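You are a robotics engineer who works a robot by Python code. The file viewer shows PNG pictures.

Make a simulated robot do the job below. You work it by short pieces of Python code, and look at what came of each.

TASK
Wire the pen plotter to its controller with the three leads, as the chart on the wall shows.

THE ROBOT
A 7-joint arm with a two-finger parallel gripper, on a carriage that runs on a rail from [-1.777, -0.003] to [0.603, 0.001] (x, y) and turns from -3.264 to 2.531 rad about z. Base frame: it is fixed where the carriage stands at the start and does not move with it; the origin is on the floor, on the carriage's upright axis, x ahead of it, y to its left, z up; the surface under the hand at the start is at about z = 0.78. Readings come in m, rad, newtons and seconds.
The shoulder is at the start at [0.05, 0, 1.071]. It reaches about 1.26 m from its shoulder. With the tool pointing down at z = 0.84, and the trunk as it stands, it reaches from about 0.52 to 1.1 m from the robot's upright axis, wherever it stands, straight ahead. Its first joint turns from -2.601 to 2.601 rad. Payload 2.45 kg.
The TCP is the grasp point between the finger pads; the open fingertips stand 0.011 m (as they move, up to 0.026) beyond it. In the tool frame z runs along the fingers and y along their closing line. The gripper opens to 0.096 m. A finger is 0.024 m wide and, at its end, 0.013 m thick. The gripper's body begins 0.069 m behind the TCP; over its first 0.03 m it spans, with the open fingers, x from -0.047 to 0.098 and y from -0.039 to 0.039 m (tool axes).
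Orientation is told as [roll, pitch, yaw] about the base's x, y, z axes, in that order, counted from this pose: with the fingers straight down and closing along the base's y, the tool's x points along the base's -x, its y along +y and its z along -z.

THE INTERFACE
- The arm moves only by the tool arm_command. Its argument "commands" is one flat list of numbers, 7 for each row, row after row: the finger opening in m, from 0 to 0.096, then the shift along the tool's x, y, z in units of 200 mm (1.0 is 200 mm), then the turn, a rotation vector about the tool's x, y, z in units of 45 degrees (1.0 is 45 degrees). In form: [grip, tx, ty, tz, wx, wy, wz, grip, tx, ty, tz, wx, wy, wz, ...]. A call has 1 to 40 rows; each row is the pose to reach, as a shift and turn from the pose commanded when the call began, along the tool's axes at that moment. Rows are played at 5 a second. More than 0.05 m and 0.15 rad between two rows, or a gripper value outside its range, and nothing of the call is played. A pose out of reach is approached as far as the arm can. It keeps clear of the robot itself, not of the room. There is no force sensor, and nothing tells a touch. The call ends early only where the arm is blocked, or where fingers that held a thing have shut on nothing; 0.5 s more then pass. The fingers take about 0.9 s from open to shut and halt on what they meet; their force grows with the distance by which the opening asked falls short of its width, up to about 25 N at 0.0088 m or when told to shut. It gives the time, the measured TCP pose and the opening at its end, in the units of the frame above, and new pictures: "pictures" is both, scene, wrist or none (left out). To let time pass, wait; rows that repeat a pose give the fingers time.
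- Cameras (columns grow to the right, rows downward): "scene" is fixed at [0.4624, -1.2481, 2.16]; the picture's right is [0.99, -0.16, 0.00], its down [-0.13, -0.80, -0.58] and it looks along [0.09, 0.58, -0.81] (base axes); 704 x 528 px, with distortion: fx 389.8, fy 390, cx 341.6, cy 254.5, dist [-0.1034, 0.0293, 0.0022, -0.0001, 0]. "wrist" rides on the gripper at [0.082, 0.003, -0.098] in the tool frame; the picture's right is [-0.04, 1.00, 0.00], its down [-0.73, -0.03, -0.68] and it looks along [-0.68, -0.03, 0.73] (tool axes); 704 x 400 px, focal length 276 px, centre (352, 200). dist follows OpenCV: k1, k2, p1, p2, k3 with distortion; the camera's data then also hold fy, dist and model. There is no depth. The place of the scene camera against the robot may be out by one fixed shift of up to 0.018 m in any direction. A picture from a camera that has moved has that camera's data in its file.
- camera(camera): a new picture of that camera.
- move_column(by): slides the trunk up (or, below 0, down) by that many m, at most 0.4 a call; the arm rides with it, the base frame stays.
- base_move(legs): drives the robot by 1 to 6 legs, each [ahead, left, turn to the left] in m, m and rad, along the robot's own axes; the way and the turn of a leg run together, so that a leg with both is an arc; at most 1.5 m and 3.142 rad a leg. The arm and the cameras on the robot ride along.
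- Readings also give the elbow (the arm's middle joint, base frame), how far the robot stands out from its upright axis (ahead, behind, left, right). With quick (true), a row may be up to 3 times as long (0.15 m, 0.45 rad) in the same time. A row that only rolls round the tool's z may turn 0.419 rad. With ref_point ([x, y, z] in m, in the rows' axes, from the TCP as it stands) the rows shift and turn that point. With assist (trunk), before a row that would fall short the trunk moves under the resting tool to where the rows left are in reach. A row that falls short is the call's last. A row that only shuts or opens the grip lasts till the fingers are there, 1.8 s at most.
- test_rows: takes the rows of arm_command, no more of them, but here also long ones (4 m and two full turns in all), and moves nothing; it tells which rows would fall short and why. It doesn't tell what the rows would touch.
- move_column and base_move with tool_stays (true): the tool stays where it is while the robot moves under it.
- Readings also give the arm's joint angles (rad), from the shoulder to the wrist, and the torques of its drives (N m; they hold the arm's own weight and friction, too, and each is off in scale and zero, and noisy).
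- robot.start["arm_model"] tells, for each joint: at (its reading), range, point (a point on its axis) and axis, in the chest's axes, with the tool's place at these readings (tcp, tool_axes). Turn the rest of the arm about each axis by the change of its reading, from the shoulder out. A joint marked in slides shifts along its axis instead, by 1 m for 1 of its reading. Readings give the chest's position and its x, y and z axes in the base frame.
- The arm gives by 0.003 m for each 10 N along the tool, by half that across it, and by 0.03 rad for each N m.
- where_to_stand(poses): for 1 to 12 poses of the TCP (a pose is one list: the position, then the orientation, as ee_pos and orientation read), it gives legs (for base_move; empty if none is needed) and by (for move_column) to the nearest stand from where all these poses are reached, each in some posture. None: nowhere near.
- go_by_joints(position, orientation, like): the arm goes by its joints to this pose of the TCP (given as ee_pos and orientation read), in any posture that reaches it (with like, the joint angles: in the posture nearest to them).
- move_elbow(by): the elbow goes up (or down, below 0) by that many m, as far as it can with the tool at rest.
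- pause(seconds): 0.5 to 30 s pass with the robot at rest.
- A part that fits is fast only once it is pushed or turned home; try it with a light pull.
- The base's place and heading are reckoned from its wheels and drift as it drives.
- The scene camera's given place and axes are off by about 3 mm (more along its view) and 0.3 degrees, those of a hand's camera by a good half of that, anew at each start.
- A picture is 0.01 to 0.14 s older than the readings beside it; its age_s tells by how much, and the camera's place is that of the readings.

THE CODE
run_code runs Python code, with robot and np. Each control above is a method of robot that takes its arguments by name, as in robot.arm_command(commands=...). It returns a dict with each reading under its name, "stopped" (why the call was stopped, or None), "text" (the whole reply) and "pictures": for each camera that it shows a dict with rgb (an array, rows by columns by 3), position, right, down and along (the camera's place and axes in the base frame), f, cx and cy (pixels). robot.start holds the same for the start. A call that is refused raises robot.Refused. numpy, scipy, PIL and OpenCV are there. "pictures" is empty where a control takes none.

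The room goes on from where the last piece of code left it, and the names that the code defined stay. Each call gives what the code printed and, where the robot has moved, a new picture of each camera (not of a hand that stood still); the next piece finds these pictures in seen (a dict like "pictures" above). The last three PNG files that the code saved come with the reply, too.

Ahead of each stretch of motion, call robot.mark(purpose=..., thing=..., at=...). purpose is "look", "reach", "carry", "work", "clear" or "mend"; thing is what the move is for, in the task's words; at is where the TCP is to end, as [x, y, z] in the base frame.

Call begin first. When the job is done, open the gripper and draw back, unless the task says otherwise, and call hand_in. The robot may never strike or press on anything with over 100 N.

Request:
begin()

```text
The code runs in /workdir/runs/start0.
time_s: 0.0
ee_pos: [0.8219, -0.3993, 1.1506]
orientation: [-0.001, -0.001, 0.0]
grip_width: 0.0958
joint angles: [0.476, 1.899, 0.216, 0.241, 0.0, -1.899, -0.476]
joint torques: [-0.39, 28.96, 13.33, 8.97, -0.23, 0.11, -0.28]
elbow: [0.7397, -0.3532, 1.3343]
trunk travel left (down, up): [-0.576, 0.134]
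robot x, y, heading: [0.0018, 0.0017, 0.004]
stands out: [0.871, 1.987, 0.277, 0.469]
chest position: [0.001, 0.0006, 1.0723]
chest axes: [[1.0, 0.0, 0.0], [0.0, 1.0, 0.0], [0.0, 0.0, 1.0]]
at 0 s; pictures: scene, wrist
```

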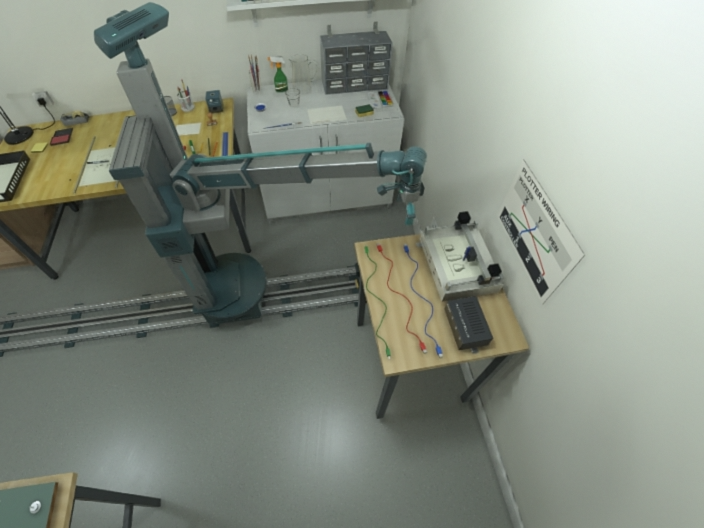

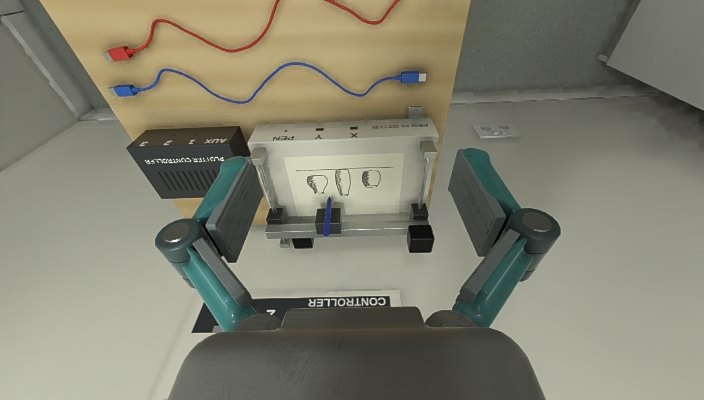

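```python
import cv2, json
from PIL import Image
s=robot.start
print(s.keys()); print(s['text']); print(s['arm_model'])
for k,p in s['pictures'].items():
    print(k,{a:b for a,b in p.items() if a!='rgb'})
def crop(p,x0,y0,x1,y1,sc,name,rot=0):
    im=p['rgb'] if isinstance(p,dict) else p
    c=cv2.resize(np.array(im)[y0:y1,x0:x1],None,fx=sc,fy=sc,interpolation=cv2.INTER_CUBIC)
    c=np.rot90(c,rot)
    Image.fromarray(np.ascontiguousarray(c)).save(name)
S0=s['pictures']['scene'];W0=s['pictures']['wrist']
crop(S0,485,150,595,310,7,'a.png')
crop(S0,345,195,540,385,6,'b.png')
crop(W0,90,0,470,260,3.5,'c.png',2)
```

```text
dict_keys(['stopped', 'text', 'time_s', 'ee_pos', 'orientation', 'grip_width', 'joint angles', 'joint torques', 'elbow', 'trunk travel left (down, up)', 'robot x, y, heading', 'stands out', 'chest position', 'chest axes', 'pictures', 'arm_model'])
time_s: 0.0
ee_pos: [0.8219, -0.3993, 1.1506]
orientation: [-0.001, -0.001, 0.0]
grip_width: 0.0958
joint angles: [0.476, 1.899, 0.216, 0.241, 0.0, -1.899, -0.476]
joint torques: [-0.39, 28.96, 13.33, 8.97, -0.23, 0.11, -0.28]
elbow: [0.7397, -0.3532, 1.3343]
trunk travel left (down, up): [-0.576, 0.134]
robot x, y, heading: [0.0018, 0.0017, 0.004]
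stands out: [0.871, 1.987, 0.277, 0.469]
chest position: [0.001, 0.0006, 1.0723]
chest axes: [[1.0, 0.0, 0.0], [0.0, 1.0, 0.0], [0.0, 0.0, 1.0]]
{'at': [0.47717, 1.89822, 0.21677, 0.24051, 0.0, -1.89822, -0.47717], 'range': [[-2.56563, 2.56563], [0.66323, 2.40855], [0.0, 0.29671], [0.0, 0.29671], [-2.86234, 2.86234], [-2.00713, 2.00713], [-3.00197, 3.00197]], 'point': [[0.05, 0.0, -0.13], [0.05, 0.0, 0.0], [0.5183, -0.2422, 0.179], [0.7374, -0.3555, 0.2628], [0.7374, -0.3555, 0.2628], [0.8215, -0.399, 0.295], [0.8215, -0.399, 0.23]], 'axis': [[0.0, 0.0, -1.0], [-0.4593, -0.8883, 0.0], [0.8411, -0.435, 0.3215], [0.8411, -0.435, 0.3215], [0.8411, -0.435, 0.3215], [-0.4594, -0.8882, 0.0001], [-0.0001, 0.0, -1.0]], 'slides': [False, False, True, True, False, False, False], 'tcp': [0.8215, -0.399, 0.0784], 'tool_axes': [[-1.0, 0.0, 0.0001], [0.0, 1.0, 0.0], [-0.0001, 0.0, -1.0]]}
scene {'position': array([ 0.4624, -1.2481,  2.16  ]), 'right': array([ 0.9872, -0.1596,  0.    ]), 'down': array([-0.1296, -0.8019, -0.5832]), 'along': array([ 0.0931,  0.5758, -0.8123]), 'f': 389.8, 'cx': 341.6, 'cy': 254.5, 'fy': 390.0, 'dist': array([-1.034e-01,  2.930e-02,  2.200e-03, -1.000e-04,  0.000e+00]), 'model': 'radial', 'age_s': 0.114}
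wrist {'position': array([ 0.7388, -0.3953,  1.247 ]), 'right': array([ 0.0387,  0.9993, -0.0011]), 'down': array([ 0.7339, -0.0276,  0.6787]), 'along': array([ 0.6782, -0.027 , -0.7344]), 'f': 276.0, 'cx': 352.0, 'cy': 200.0, 'age_s': 0.123}
at 0 s; pictures: a.png, b.png, c.png
```

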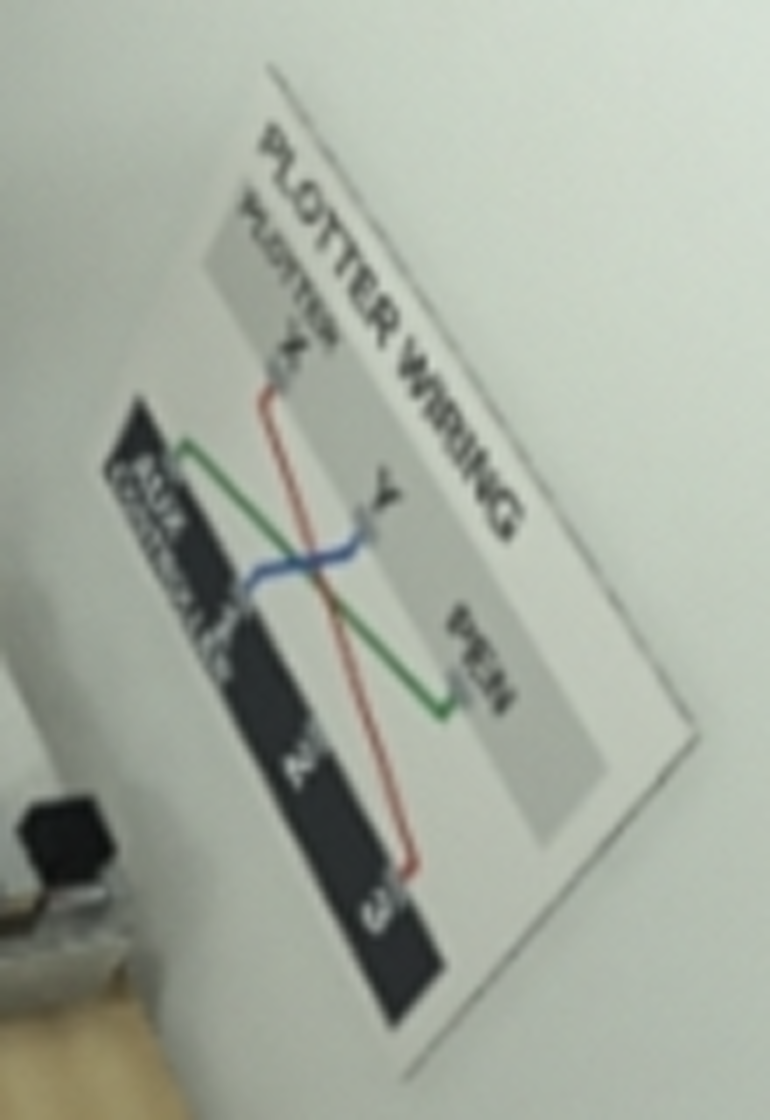

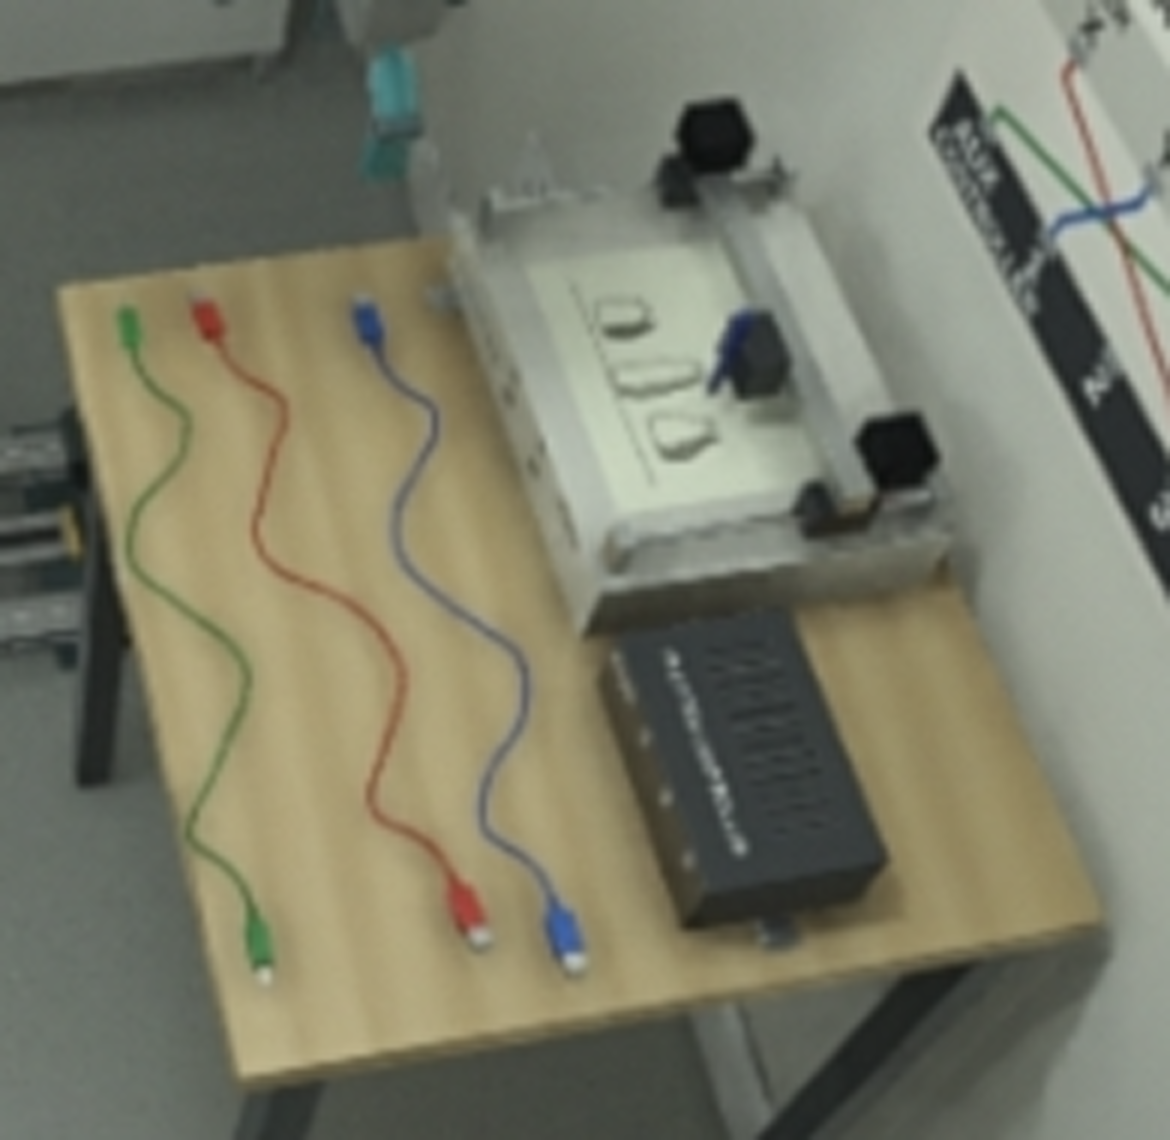

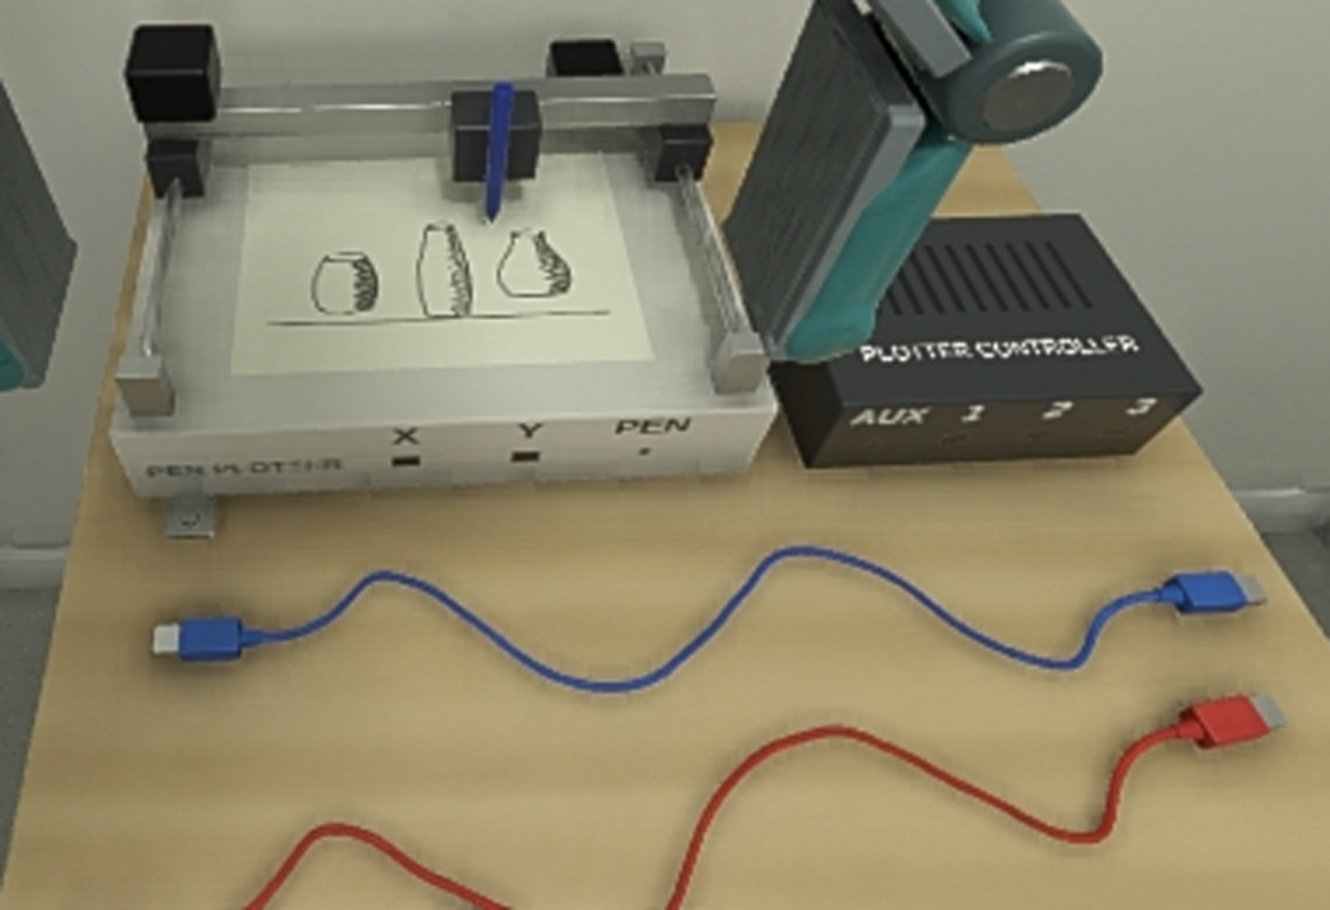

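```python
from scipy.spatial.transform import Rotation as Rot
from scipy.optimize import least_squares
np.set_printoptions(precision=4,suppress=True,linewidth=150)
def Kd(p):
    K=np.array([[p['f'],0,p['cx']],[0,p.get('fy',p['f']),p['cy']],[0,0,1.]]);d=np.array(p.get('dist',np.zeros(5)),float);return K,d
def RC(p): return np.array([p['right'],p['down'],p['along']]).T
def ray(p,uv):
    K,d=Kd(p);n=cv2.undistortPoints(np.array(uv,float).reshape(1,1,2),K,d).ravel()
    v=RC(p)@np.array([n[0],n[1],1]);return np.array(p['position']),v/np.linalg.norm(v)
def onz(p,uv,z):
    o,v=ray(p,uv);return o+v*(z-o[2])/v[2]
def onplane(p,uv,P,n):
    o,v=ray(p,uv);return o+v*np.dot(np.array(P)-o,n)/np.dot(v,n)
def proj(p,X):
    K,d=Kd(p);X=np.array(X,float).reshape(-1,3);Xc=(X-p['position'])@RC(p)
    return cv2.projectPoints(Xc,np.zeros(3),np.zeros(3),K,d)[0].reshape(-1,2).squeeze()
def tri(obs):
    A=np.zeros((3,3));b=np.zeros(3)
    for p,uv in obs:
        o,v=ray(p,uv);M=np.eye(3)-np.outer(v,v);A+=M;b+=M@o
    X=np.linalg.solve(A,b)
    return X,[np.round(proj(p,X)-uv,2) for p,uv in obs]
def zoom(p,x0,y0,x1,y1,sc,name=None,step=10,gain=1,gamma=1,pts=None,lines=None):
    im=np.array(p['rgb'] if isinstance(p,dict) else p).astype(np.float32)
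    x0=max(0,int(x0));y0=max(0,int(y0));x1=int(x1);y1=int(y1)
    c=cv2.resize(im[y0:y1,x0:x1],None,fx=sc,fy=sc,interpolation=cv2.INTER_CUBIC)
    c=np.clip(255*(np.clip(c*gain,0,255)/255)**gamma,0,255).astype(np.uint8)
    f=lambda u,v:(int(round((u-x0+.5)*sc-.5)),int(round((v-y0+.5)*sc-.5)))
    for u in range((x0+step-1)//step*step,x1,step):
        X=f(u,0)[0];cv2.line(c,(X,0),(X,8),(255,255,0),1);cv2.putText(c,str(u),(X-12,20),0,0.38,(255,255,0),1)
        for v in range((y0+step-1)//step*step,y1,step): cv2.circle(c,f(u,v),1,(255,0,255),-1)
    for v in range((y0+step-1)//step*step,y1,step):
        Y=f(0,v)[1];cv2.line(c,(0,Y),(8,Y),(255,255,0),1);cv2.putText(c,str(v),(10,Y+4),0,0.38,(255,255,0),1)
    if pts is not None:
        for q in np.array(pts).reshape(-1,2): cv2.drawMarker(c,f(*q),(0,255,0),cv2.MARKER_CROSS,8,1)
    if lines is not None:
        for a,b in lines: cv2.line(c,f(*a),f(*b),(0,255,255),1,cv2.LINE_AA)
    if name: Image.fromarray(c).save(name)
    return c
zoom(W0,240,55,450,160,6,'a.png')
zoom(W0,95,35,260,175,7,'b.png',gamma=0.7)
zoom(S0,350,225,510,380,7,'c.png')
```

```text
at 0 s; pictures: a.png, b.png, c.png
```

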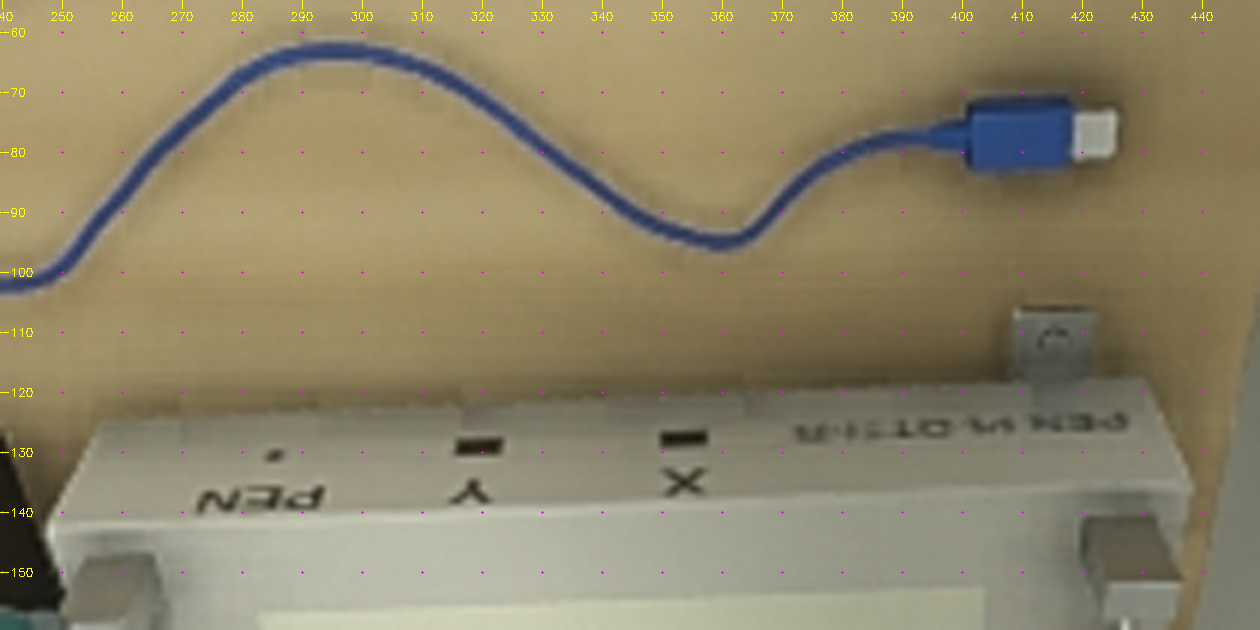

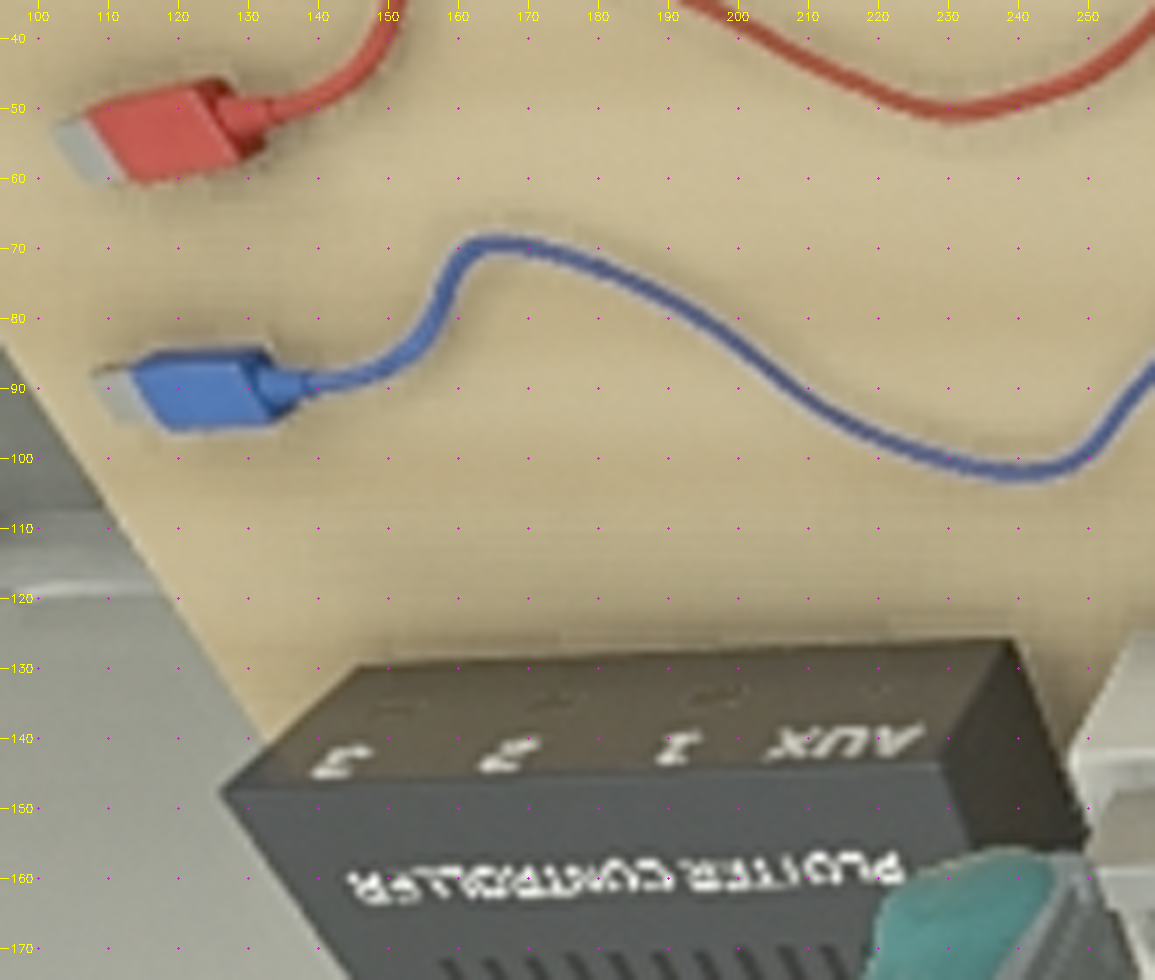

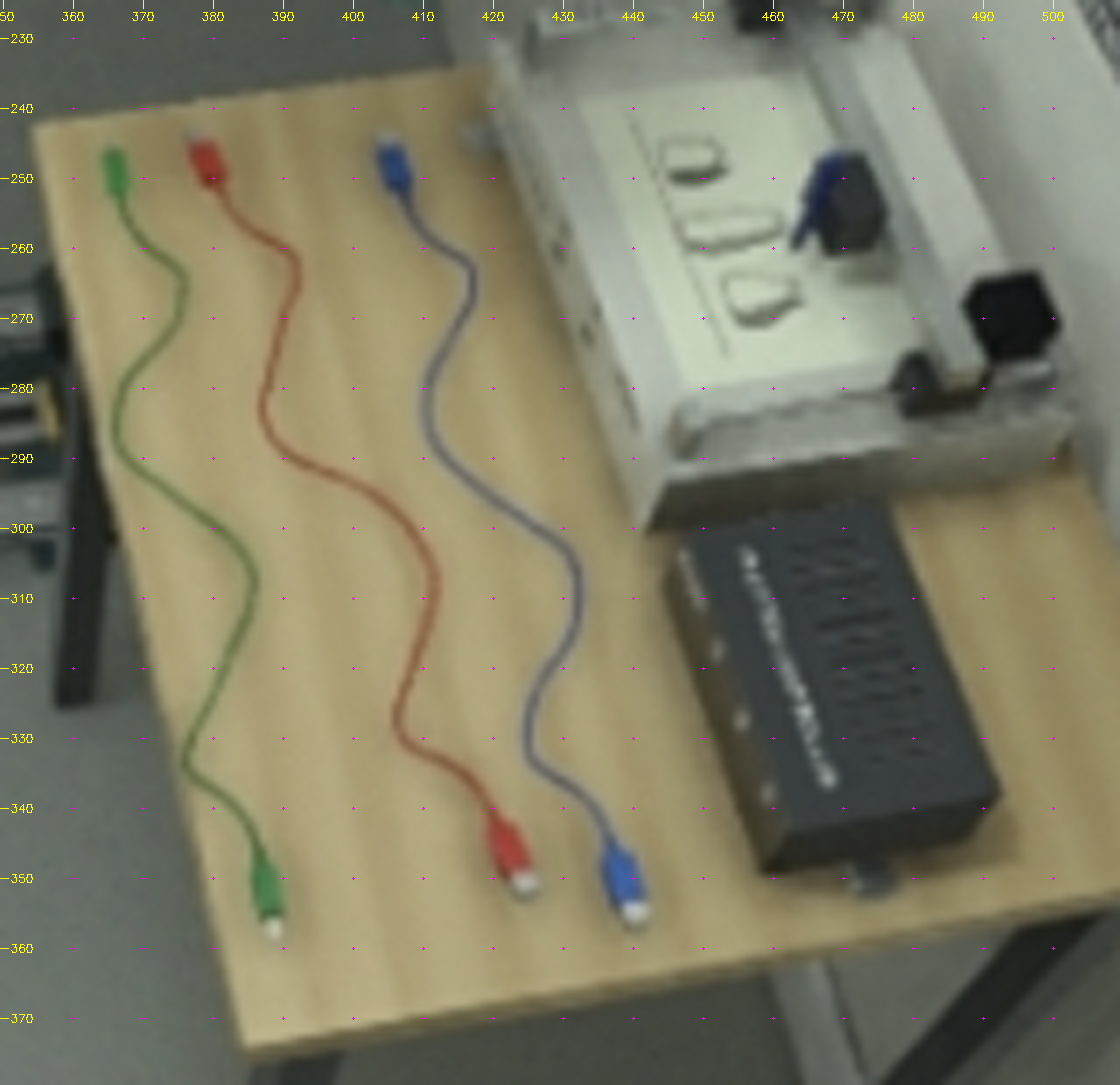

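```python
pairs={'blueL':((410,77.5),(405.8,248.2)),'blueR':((123.5,91),(438.7,349.5)),'redR':((118,53.5),(422.3,345.3)),
'plot_bot_R':((257,125),(441.5,300.5)),'plot_top_R':((247.5,142),(445,293)),'ctl_bot_R':((146,129.7),(458,349.5)),'ctl_top_R':((126,147.5),(462.5,343)),
'bracket':((415.5,111),(418.5,243.7))}
for k,(a,b) in pairs.items():
    X,e=tri([(W0,a),(S0,b)]);print(k,X,e,onz(W0,a,0.785),onz(S0,b,0.785))
for k,b in {'greenL':(366,249),'redL':(379.3,247.8),'greenR':(387.7,351.5),'T1':(354.5,242.5),'T2':(384.5,373.5),'T3':(529,348)}.items(): print(k,onz(S0,b,0.785))
for k,a in {'pl':(430.5,117.6),'pr':(257,125),'cl':(239.3,125.7),'cr':(146,129.7)}.items(): print(k,onz(W0,a,0.78))
```

```text
blueL [ 0.8876 -0.3161  0.8285] [array([0.02, 2.23]), array([-0.66,  0.23])] [ 0.8996 -0.3082  0.785 ] [ 0.9048 -0.2847  0.785 ]
blueR [ 0.8992 -0.7687  0.8043] [array([0.65, 1.79]), array([-0.7 ,  0.19])] [ 0.9032 -0.7844  0.785 ] [ 0.9083 -0.7615  0.785 ]
redR [ 0.8441 -0.7427  0.8056] [array([0.5 , 1.51]), array([-0.52,  0.09])] [ 0.8469 -0.7584  0.785 ] [ 0.852  -0.7349  0.785 ]
plot_bot_R [ 0.9704 -0.5721  0.8006] [array([0.74, 2.77]), array([-1.09,  0.51])] [ 0.9729 -0.5781  0.785 ] [ 0.9813 -0.5627  0.785 ]
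plot_top_R [ 0.9709 -0.5724  0.8589] [array([1.09, 3.57]), array([-1.32,  0.71])] [ 1.0072 -0.6059  0.785 ] [ 1.0062 -0.5316  0.785 ]
ctl_bot_R [ 0.9732 -0.7782  0.7946] [array([0.69, 1.82]), array([-0.81,  0.32])] [ 0.9745 -0.7856  0.785 ] [ 0.9803 -0.7741  0.785 ]
ctl_top_R [ 0.9739 -0.7784  0.8547] [array([0.99, 2.37]), array([-1.  ,  0.45])] [ 1.0103 -0.8452  0.785 ] [ 1.0057 -0.7522  0.785 ]
bracket [ 0.947  -0.2989  0.8215] [array([0.68, 4.18]), array([-1.31,  0.79])] [ 0.9571 -0.2927  0.785 ] [ 0.9673 -0.2695  0.785 ]
greenL [ 0.7305 -0.2612  0.785 ]
redL [ 0.7896 -0.264   0.785 ]
greenR [ 0.7181 -0.7371  0.785 ]
T1 [ 0.687  -0.2178  0.785 ]
T2 [ 0.6882 -0.8166  0.785 ]
T3 [ 1.2529 -0.817   0.785 ]
pl [ 0.973 -0.263  0.78 ]
pr [ 0.9755 -0.5801  0.78  ]
cl [ 0.9756 -0.6132  0.78  ]
cr [ 0.977  -0.7898  0.78  ]
at 0 s; pictures: none, as the robot has not moved
```

```python
h=np.pi/2
poses=[[0.897,-0.31,0.807,0,0,h],[0.785,-0.285,0.807,0,0,h+0.2],[0.725,-0.283,0.807,0,0,h],[0.725,-0.283,0.88,0,0,h],[0.90,-0.78,0.807,0,0,-h],[0.845,-0.755,0.807,0,0,-h],[0.713,-0.76,0.807,0,0,-h],
[0.965,-0.40,0.825,0,0,0],[0.965,-0.77,0.825,0,0,0],[0.95,-0.77,0.95,0,0,0]]
print(robot.where_to_stand(poses=poses)['text'])
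for bx in (0.22,0.25,0.28):
    print(bx,[round(float(np.linalg.norm(np.array(p[:3])+[0,0,0.2166]-[bx+0.05,0,1.071])),3) for p in poses])
for k,a in {'X':(353.6,127.6),'Y':(319.5,129),'PEN':(285.5,130.4),'AUX':(219.8,133),'1':(197,134),'2':(173.5,135),'3':(151.5,135.8),'topL':(438,135.5),'topR':(247.5,142),'ctop':(126,147.5)}.items(): print(k,onplane(W0,a,[0.975,0,0],[1,0,0]))
zoom(W0,440,140,570,340,5,'a.png');zoom(W0,145,140,275,340,5,'b.png')
```

```text
legs: [[0.2984, 0.0005, 0.0], [0.0, 0.0, -0.262]]
by: 0.0
0.22 [0.701, 0.591, 0.538, 0.536, 1.004, 0.95, 0.881, 0.802, 1.038, 1.032]
0.25 [0.674, 0.565, 0.513, 0.511, 0.985, 0.932, 0.866, 0.777, 1.018, 1.012]
0.28 [0.648, 0.539, 0.488, 0.487, 0.967, 0.915, 0.852, 0.751, 0.998, 0.993]
X [ 0.975  -0.4021  0.8035]
Y [ 0.975  -0.4623  0.8042]
PEN [ 0.975  -0.5226  0.805 ]
AUX [ 0.975  -0.6401  0.8062]
1 [ 0.975  -0.6809  0.8069]
2 [ 0.975  -0.7232  0.8076]
3 [ 0.975  -0.7631  0.8077]
topL [ 0.975  -0.2629  0.8402]
topR [ 0.975  -0.5806  0.8405]
ctop [ 0.975  -0.7867  0.8451]
at 0 s; pictures: scene, wrist, a.png, b.png
```

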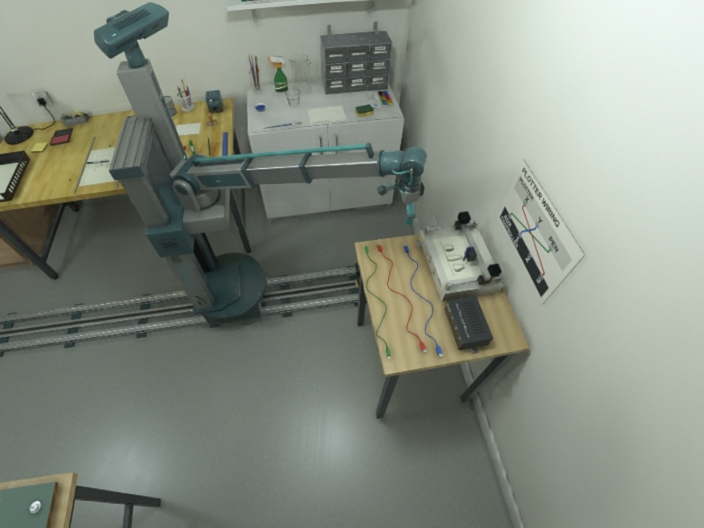

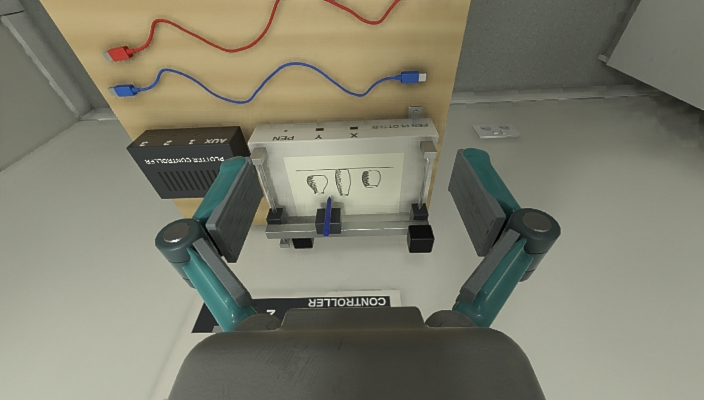

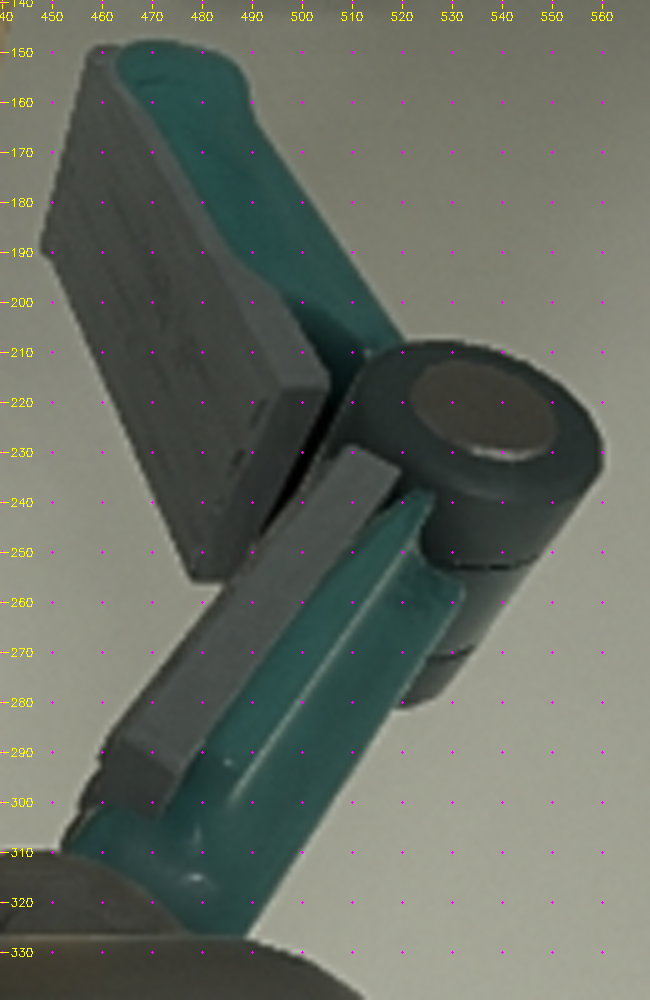

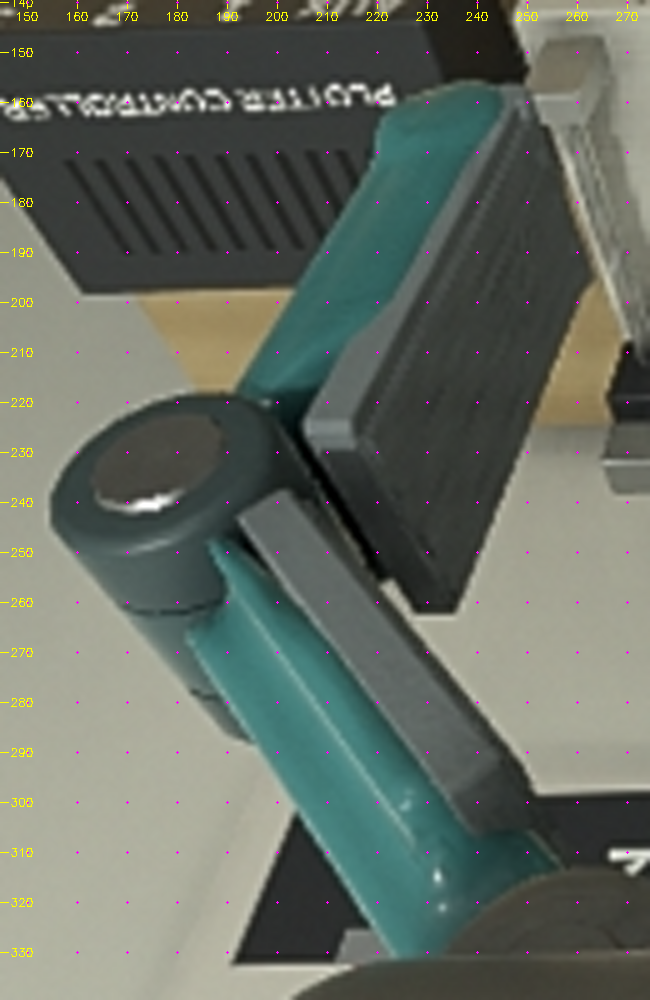

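```python
R0=np.diag([-1.,1,-1])
def Rtool(rpy): return Rot.from_euler('xyz',rpy).as_matrix()@R0
def rpy_of(R): return Rot.from_matrix(R@R0.T).as_euler('xyz')
def toolcam(r):
    p=r['pictures']['wrist'];R=Rtool(r['orientation']);q=dict(p)
    q['position']=R.T@(p['position']-np.array(r['ee_pos']))
    for k in('right','down','along'): q[k]=R.T@p[k]
    return q
T0=toolcam(s);print(T0['position'],T0['right'],T0['down'],T0['along'])
for a,b in [((457.5,149.5),(249,157.5)),((447.5,189),(263,195)),((496,217),(216,226.5)),((478,255.5),(235.5,262))]:
    print(onplane(T0,a,[0,.048,0],[0,1,0]),onplane(T0,b,[0,-.048,0],[0,1,0]))
robot.mark(purpose='reach',thing='blue lead, plotter end',at=[0.896,-0.313,0.808])
r=robot.base_move(legs=[[0.27,0,0]],tool_stays=True);print(r['text'])
r1=robot.camera(camera='wrist');print(r1['text']);W1=r1['pictures']['wrist'];print({a:b for a,b in W1.items() if a!='rgb'})
```

```text
[ 0.083   0.0039 -0.0965] [-0.0387  0.9993  0.0001] [-0.7346 -0.0283 -0.6779] [-0.6775 -0.0263  0.7351]
[0.0148 0.048  0.0085] [ 0.0107 -0.048   0.0139]
[-0.008   0.048   0.0083] [-0.0142 -0.048   0.015 ]
[ 0.0166  0.048  -0.0345] [ 0.0104 -0.048  -0.0298]
[-0.0046  0.048  -0.0342] [-0.0114 -0.048  -0.0299]
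time_s: 6.0
ee_pos: [0.8209, -0.3967, 1.1494]
orientation: [0.002, 0.0, 0.004]
grip_width: 0.0958
joint angles: [0.672, 2.002, 0.112, 0.134, 0.0, -2.002, -0.672]
joint torques: [-1.19, 21.45, 17.37, 12.51, -0.34, 0.12, -0.19]
elbow: [0.7493, -0.3402, 1.3248]
trunk travel left (down, up): [-0.576, 0.134]
robot x, y, heading: [0.2651, 0.0019, 0.004]
stands out: [0.604, 2.255, 0.277, 0.469]
chest position: [0.2669, 0.0003, 1.0709]
chest axes: [[1.0, 0.0044, -0.0001], [-0.0044, 1.0, 0.0], [0.0001, 0.0, 1.0]]
taken
{'position': array([ 0.7387, -0.3919,  1.2491]), 'right': array([0.0352, 0.9994, 0.0004]), 'down': array([ 0.7338, -0.0261,  0.6789]), 'along': array([ 0.6784, -0.0236, -0.7343]), 'f': 276.0, 'cx': 352.0, 'cy': 200.0, 'age_s': 0.121}
at 6 s; pictures: scene, wrist
```

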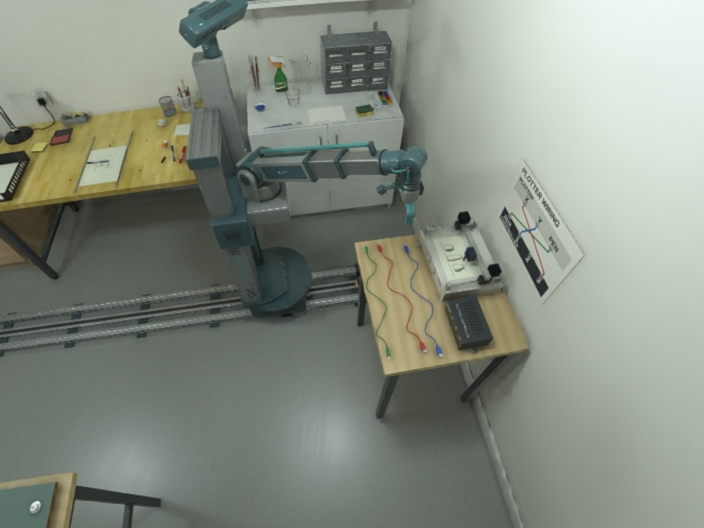

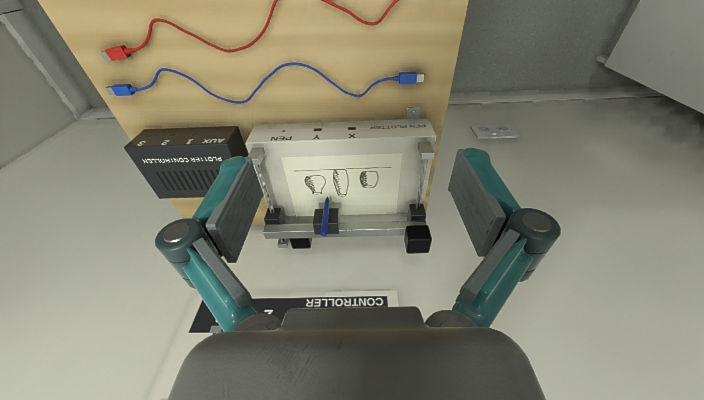

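```python
from scipy.spatial.transform import Slerp
from scipy.interpolate import BSpline
CP=np.array(r['ee_pos']);CR=Rtool([0,0,0.004]);CG=0.096
LOG=[];LAST=r
def mkrows(Ps,Rs,Gs):
    out=[]
    for P,R,g in zip(Ps,Rs,Gs):
        out+=[float(g)]+list(CR.T@(P-CP)/0.2)+list(Rot.from_matrix(CR.T@R).as_rotvec()/(np.pi/4))
    return [float(v) for v in out]
def plan(P,rpy=None,g=None,via=(),v=0.04,w=0.13,rspan=(0,1),gspan=(0,1),nmin=2,ease=True):
    C=np.array([CP]+[np.array(q,float) for q in via]+[np.array(P,float)])
    k=min(2,len(C)-1);t=np.r_[[0]*k,np.linspace(0,1,len(C)-k+1),[1]*k]
    u=np.linspace(0,1,801);X=BSpline(t,C,k)(u)
    R1=CR if rpy is None else Rtool(rpy);g1=CG if g is None else g
    rv=Rot.from_matrix(CR.T@R1).as_rotvec()
    L=np.r_[0,np.cumsum(np.linalg.norm(np.diff(X,axis=0),axis=1))];f=L/L[-1] if L[-1]>1e-6 else u
    def ramp(f,sp):
        a=np.clip((f-sp[0])/(sp[1]-sp[0]),0,1);return 0.5*a+0.5*a*a*(3-2*a)
    a=ramp(f,rspan);b=ramp(f,gspan)
    c=np.r_[0,np.cumsum(np.maximum(np.diff(L)/v,np.diff(a)*np.linalg.norm(rv)/w)+1e-9)]
    n=max(nmin,int(np.ceil(c[-1]+(2 if ease else 0))))
    wt=np.minimum(1,np.minimum(np.arange(1,n+1),np.arange(n,0,-1))/3.) if ease else np.ones(n)
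    cc=np.cumsum(wt)/wt.sum()*c[-1]
    Ps=np.array([np.interp(cc,c,X[:,i]) for i in range(3)]).T
    Rs=[CR@Rot.from_rotvec(rv*q).as_matrix() for q in np.interp(cc,c,a)]
    Gs=CG+(g1-CG)*np.interp(cc,c,b)
    return Ps,Rs,Gs
def play(pl,pic='wrist'):
    global CP,CR,CG,LAST
    Ps,Rs,Gs=pl
    kw={'pictures':pic} if pic else {}
    r=robot.arm_command(commands=mkrows(Ps,Rs,np.clip(Gs,0,0.096)),**kw)
    CP=np.array(Ps[-1]);CR=Rs[-1];CG=float(Gs[-1]);r['CP']=CP.copy();r['CR']=CR.copy();LOG.append(r);LAST=r
    print('#',len(LOG)-1,'rows',len(Ps),'t',r['time_s'],'stopped',r['stopped'],'\n cmd',CP,rpy_of(CR),'\n got',r['ee_pos'],r['orientation'],'grip',r['grip_width'],'\n q',r['joint angles'],'tau',r['joint torques'])
    if r['stopped']: print(r['text'])
    return r
def go(*a,pic='wrist',**k): return play(plan(*a,**k),pic)
def test(pl): print(robot.test_rows(commands=mkrows(*pl))['text'])
print(onz(W1,(408,78.3),0.792))
robot.mark(purpose='reach',thing='blue lead, plotter end',at=[0.897,-0.335,0.875])
pl=plan([0.897,-0.335,0.875],[0,0,h],0.042,via=[[0.885,-0.36,0.97]])
test(pl)
r=play(pl);W2=r['pictures']['wrist'];print(r['text']);print(toolcam(r)['position'])
```

```text
[ 0.8988 -0.3076  0.792 ]
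every row is in reach
# 0 rows 15 t 9.6 stopped None 
 cmd [ 0.897 -0.335  0.875] [0.     0.     1.5708] 
 got [0.8956, -0.3348, 0.8754] [0.0, 0.002, 1.568] grip 0.0432 
 q [0.529, 1.602, 0.094, 0.113, -0.002, -1.6, -2.093] tau [-1.08, 20.96, 1.78, 1.36, -0.16, 0.25, -0.27]
time_s: 9.6
ee_pos: [0.8956, -0.3348, 0.8754]
orientation: [0.0, 0.002, 1.568]
grip_width: 0.0432
joint angles: [0.529, 1.602, 0.094, 0.113, -0.002, -1.6, -2.093]
joint torques: [-1.08, 20.96, 1.78, 1.36, -0.16, 0.25, -0.27]
elbow: [0.8098, -0.2822, 1.0882]
joints allow a turn about the tool's z of: [5.061, -0.873]
trunk travel left (down, up): [-0.576, 0.134]
robot x, y, heading: [0.2651, 0.0019, 0.004]
stands out: [0.677, 2.255, 0.277, 0.446]
chest position: [0.2668, 0.0004, 1.0709]
chest axes: [[1.0, 0.0044, 0.0], [-0.0044, 1.0, 0.0], [0.0, 0.0, 1.0]]
[ 0.081   0.0042 -0.0982]
at 10 s; pictures: scene, wrist
```

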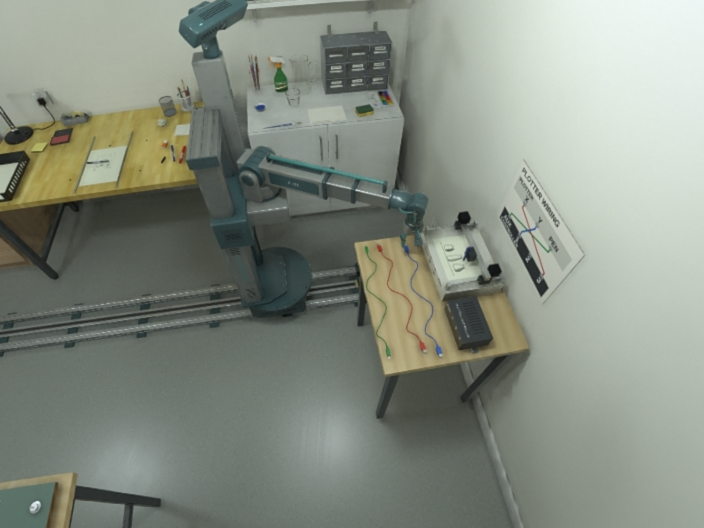

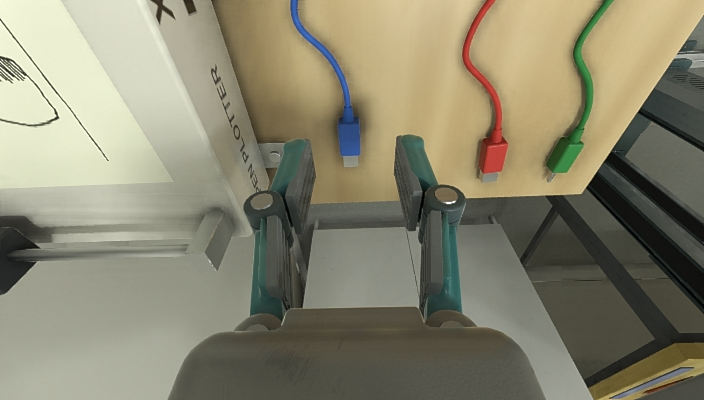

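```python
zoom(W2,250,95,450,245,6,'a.png')
zoom(W1,335,55,445,150,9,'b.png')
zoom(W2,460,115,600,205,8,'c.png')
print({a:b for a,b in W2.items() if a!='rgb'}); print({a:b for a,b in seen['wrist'].items() if a!='rgb'})
```

```text
{'position': array([ 0.8912, -0.4156,  0.9738]), 'right': array([-0.9992,  0.0417, -0.001 ]), 'down': array([0.03  , 0.7355, 0.6769]), 'along': array([ 0.029 ,  0.6763, -0.7361]), 'f': 276.0, 'cx': 352.0, 'cy': 200.0, 'age_s': 0.107}
{'position': array([ 0.8912, -0.4156,  0.9738]), 'right': array([-0.9992,  0.0417, -0.001 ]), 'down': array([0.03  , 0.7355, 0.6769]), 'along': array([ 0.029 ,  0.6763, -0.7361]), 'f': 276.0, 'cx': 352.0, 'cy': 200.0, 'age_s': 0.107}
at 10 s; pictures: a.png, b.png, c.png
```

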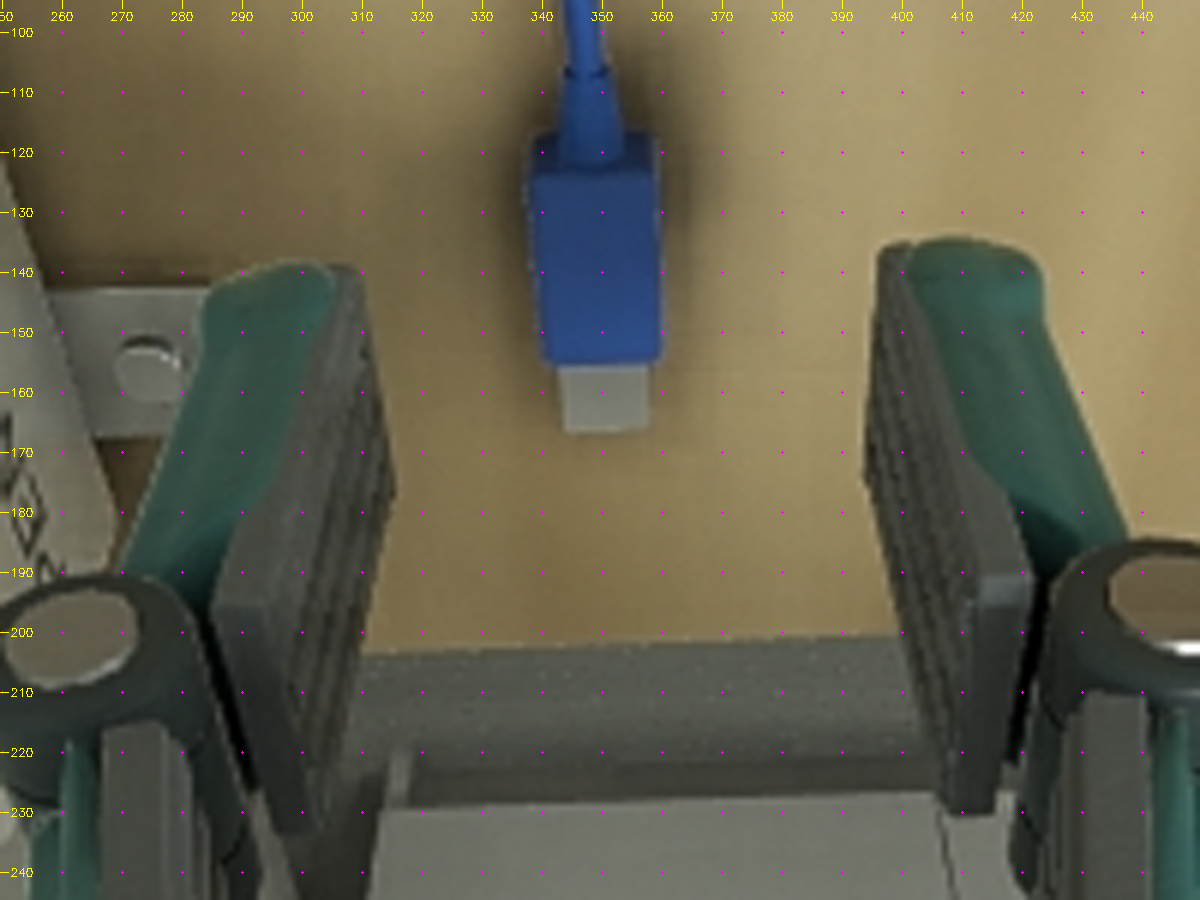

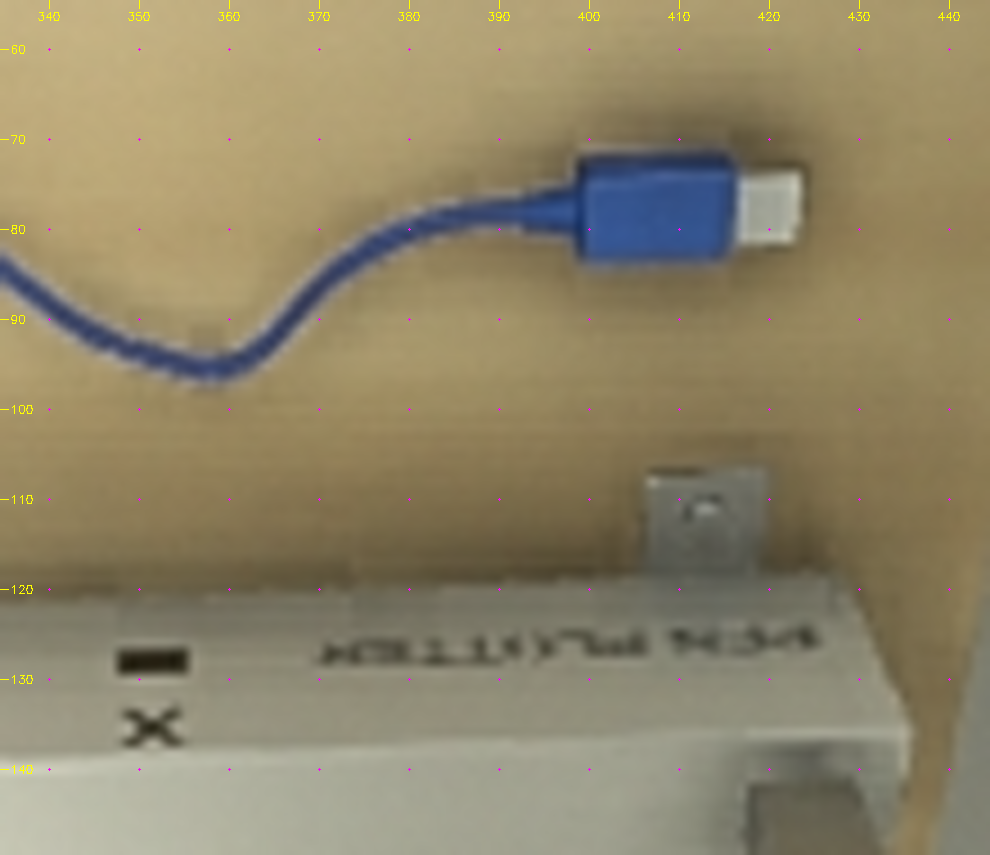

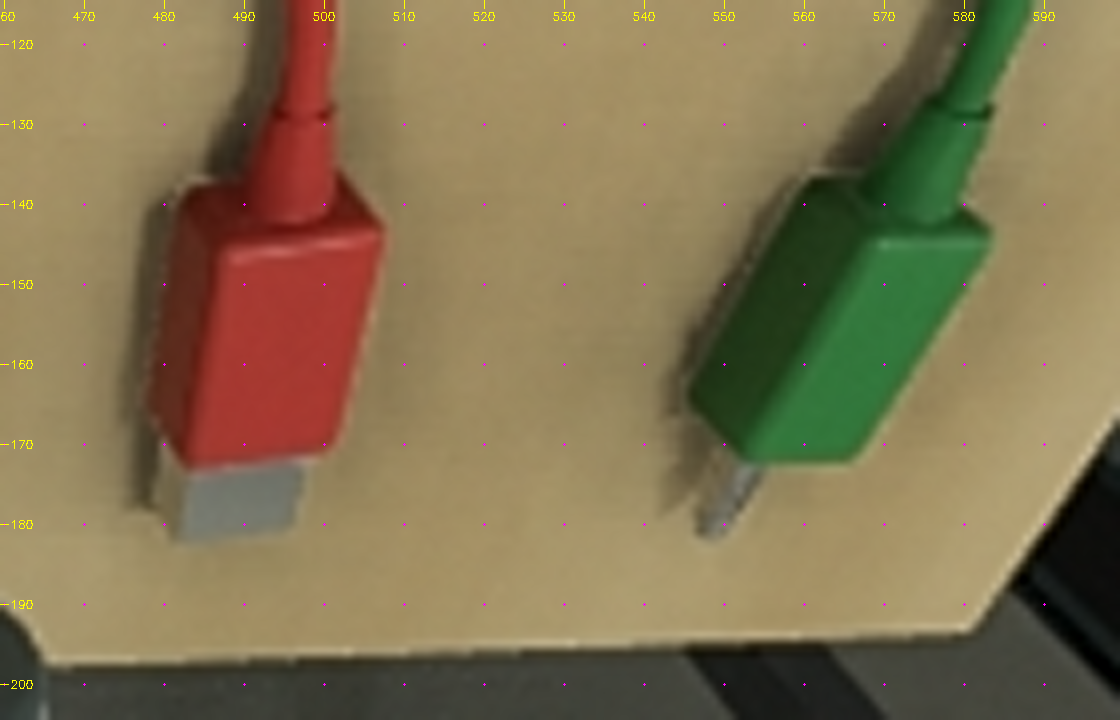

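```python
pairs={'shellA':((423.7,73.6),(357.9,166.4)),'shellB':((422.8,81.5),(343.6,166.7)),'frontA':((416.5,73),(359.8,155)),'frontB':((415.7,83.5),(340,155.4)),
'rearA':((399,73.5),(359.5,122.8)),'rearB':((398.7,83.8),(338,123.3)),'brk':((406.3,106.8),(285,142.3)),'screw':((412.8,112.3),(274,156.8))}
for k,(a,b) in pairs.items():
    X,e=tri([(W1,a),(W2,b)]);print(k,X,e,onz(W2,b,0.79))
print(onz(W2,(358.8,116.5),0.78),onz(W2,(338.5,117.2),0.78))
T2=toolcam(r);print(T2['right'],T2['down'],T2['along'])
TC=dict(T0);M=(RC(T0)+RC(T2))/2;U,_,Vt=np.linalg.svd(M);M=U@Vt;TC['right'],TC['down'],TC['along']=M.T;TC['position']=np.array([0.082,0.0027,-0.0975])
for a,b in [((396,136),(310,139.5)),((393.5,174),(315.5,177)),((412,194),(295,198.5)),((407.5,230.3),(304,234))]:
    print(onplane(TC,a,[0,.0216,0],[0,1,0]),onplane(TC,b,[0,-.0216,0],[0,1,0]))
print(onplane(TC,(396,135.5),[.012,0,0],[1,0,0]),onplane(TC,(310,139),[.012,0,0],[1,0,0]),onplane(TC,(393.5,174),[-.012,0,0],[1,0,0]),onplane(TC,(315.5,177),[-.012,0,0],[1,0,0]))
print(onplane(TC,(457.5,149),[.012,0,0],[1,0,0]),onplane(TC,(249,157),[.012,0,0],[1,0,0]),onplane(TC,(447.5,189),[-.012,0,0],[1,0,0]),onplane(TC,(263,195),[-.012,0,0],[1,0,0]))
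zoom(W2,0,0,300,290,4,'a.png',step=20)
zoom(W1,325,110,445,235,9,'b.png')
```

```text
shellA [ 0.8925 -0.2834  0.7902] [array([-0.17, -0.35]), array([-0.52,  0.47])] [ 0.8921 -0.2836  0.79  ]
shellB [ 0.9045 -0.2833  0.7902] [array([-0.25, -0.55]), array([-0.86,  0.74])] [ 0.9037 -0.2838  0.79  ]
frontA [ 0.8907 -0.2953  0.7918] [array([-0.19, -0.33]), array([-0.52,  0.5 ])] [ 0.8903 -0.2945  0.79  ]
frontB [ 0.9067 -0.2947  0.7912] [array([-0.33, -0.66]), array([-1.08,  0.96])] [ 0.9059 -0.2948  0.79  ]
rearA [ 0.8902 -0.323   0.7929] [array([-0.18, -0.26]), array([-0.44,  0.51])] [ 0.8899 -0.3219  0.79  ]
rearB [ 0.906  -0.3225  0.7921] [array([-0.37, -0.57]), array([-1.01,  1.08])] [ 0.9054 -0.3222  0.79  ]
brk [ 0.9492 -0.3044  0.784 ] [array([-0.11, -0.4 ]), array([-0.72,  0.46])] [ 0.9468 -0.3083  0.79  ]
screw [ 0.9605 -0.2916  0.7839] [array([-0.01, -0.07]), array([-0.1 ,  0.05])] [ 0.9582 -0.2956  0.79  ]
[ 0.8902 -0.3219  0.78  ] [ 0.9054 -0.322   0.78  ]
[-0.0389  0.9993  0.0009] [-0.7342 -0.0279 -0.6784] [-0.6778 -0.0271  0.7347]
[0.0122 0.0216 0.0237] [ 0.0101 -0.0216  0.0269]
[-0.01    0.0216  0.0221] [-0.0129 -0.0216  0.0254]
[ 0.0157  0.0216 -0.0234] [ 0.0126 -0.0216 -0.0205]
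[-0.0026  0.0216 -0.0246] [-0.0087 -0.0216 -0.0199]
[0.012  0.0217 0.0246] [ 0.012  -0.021   0.0241] [-0.012   0.022   0.0247] [-0.012  -0.0214  0.0242]
[0.012  0.048  0.0107] [ 0.012  -0.0477  0.0097] [-0.012   0.0482  0.0108] [-0.012  -0.0475  0.0102]
at 10 s; pictures: a.png, b.png
```

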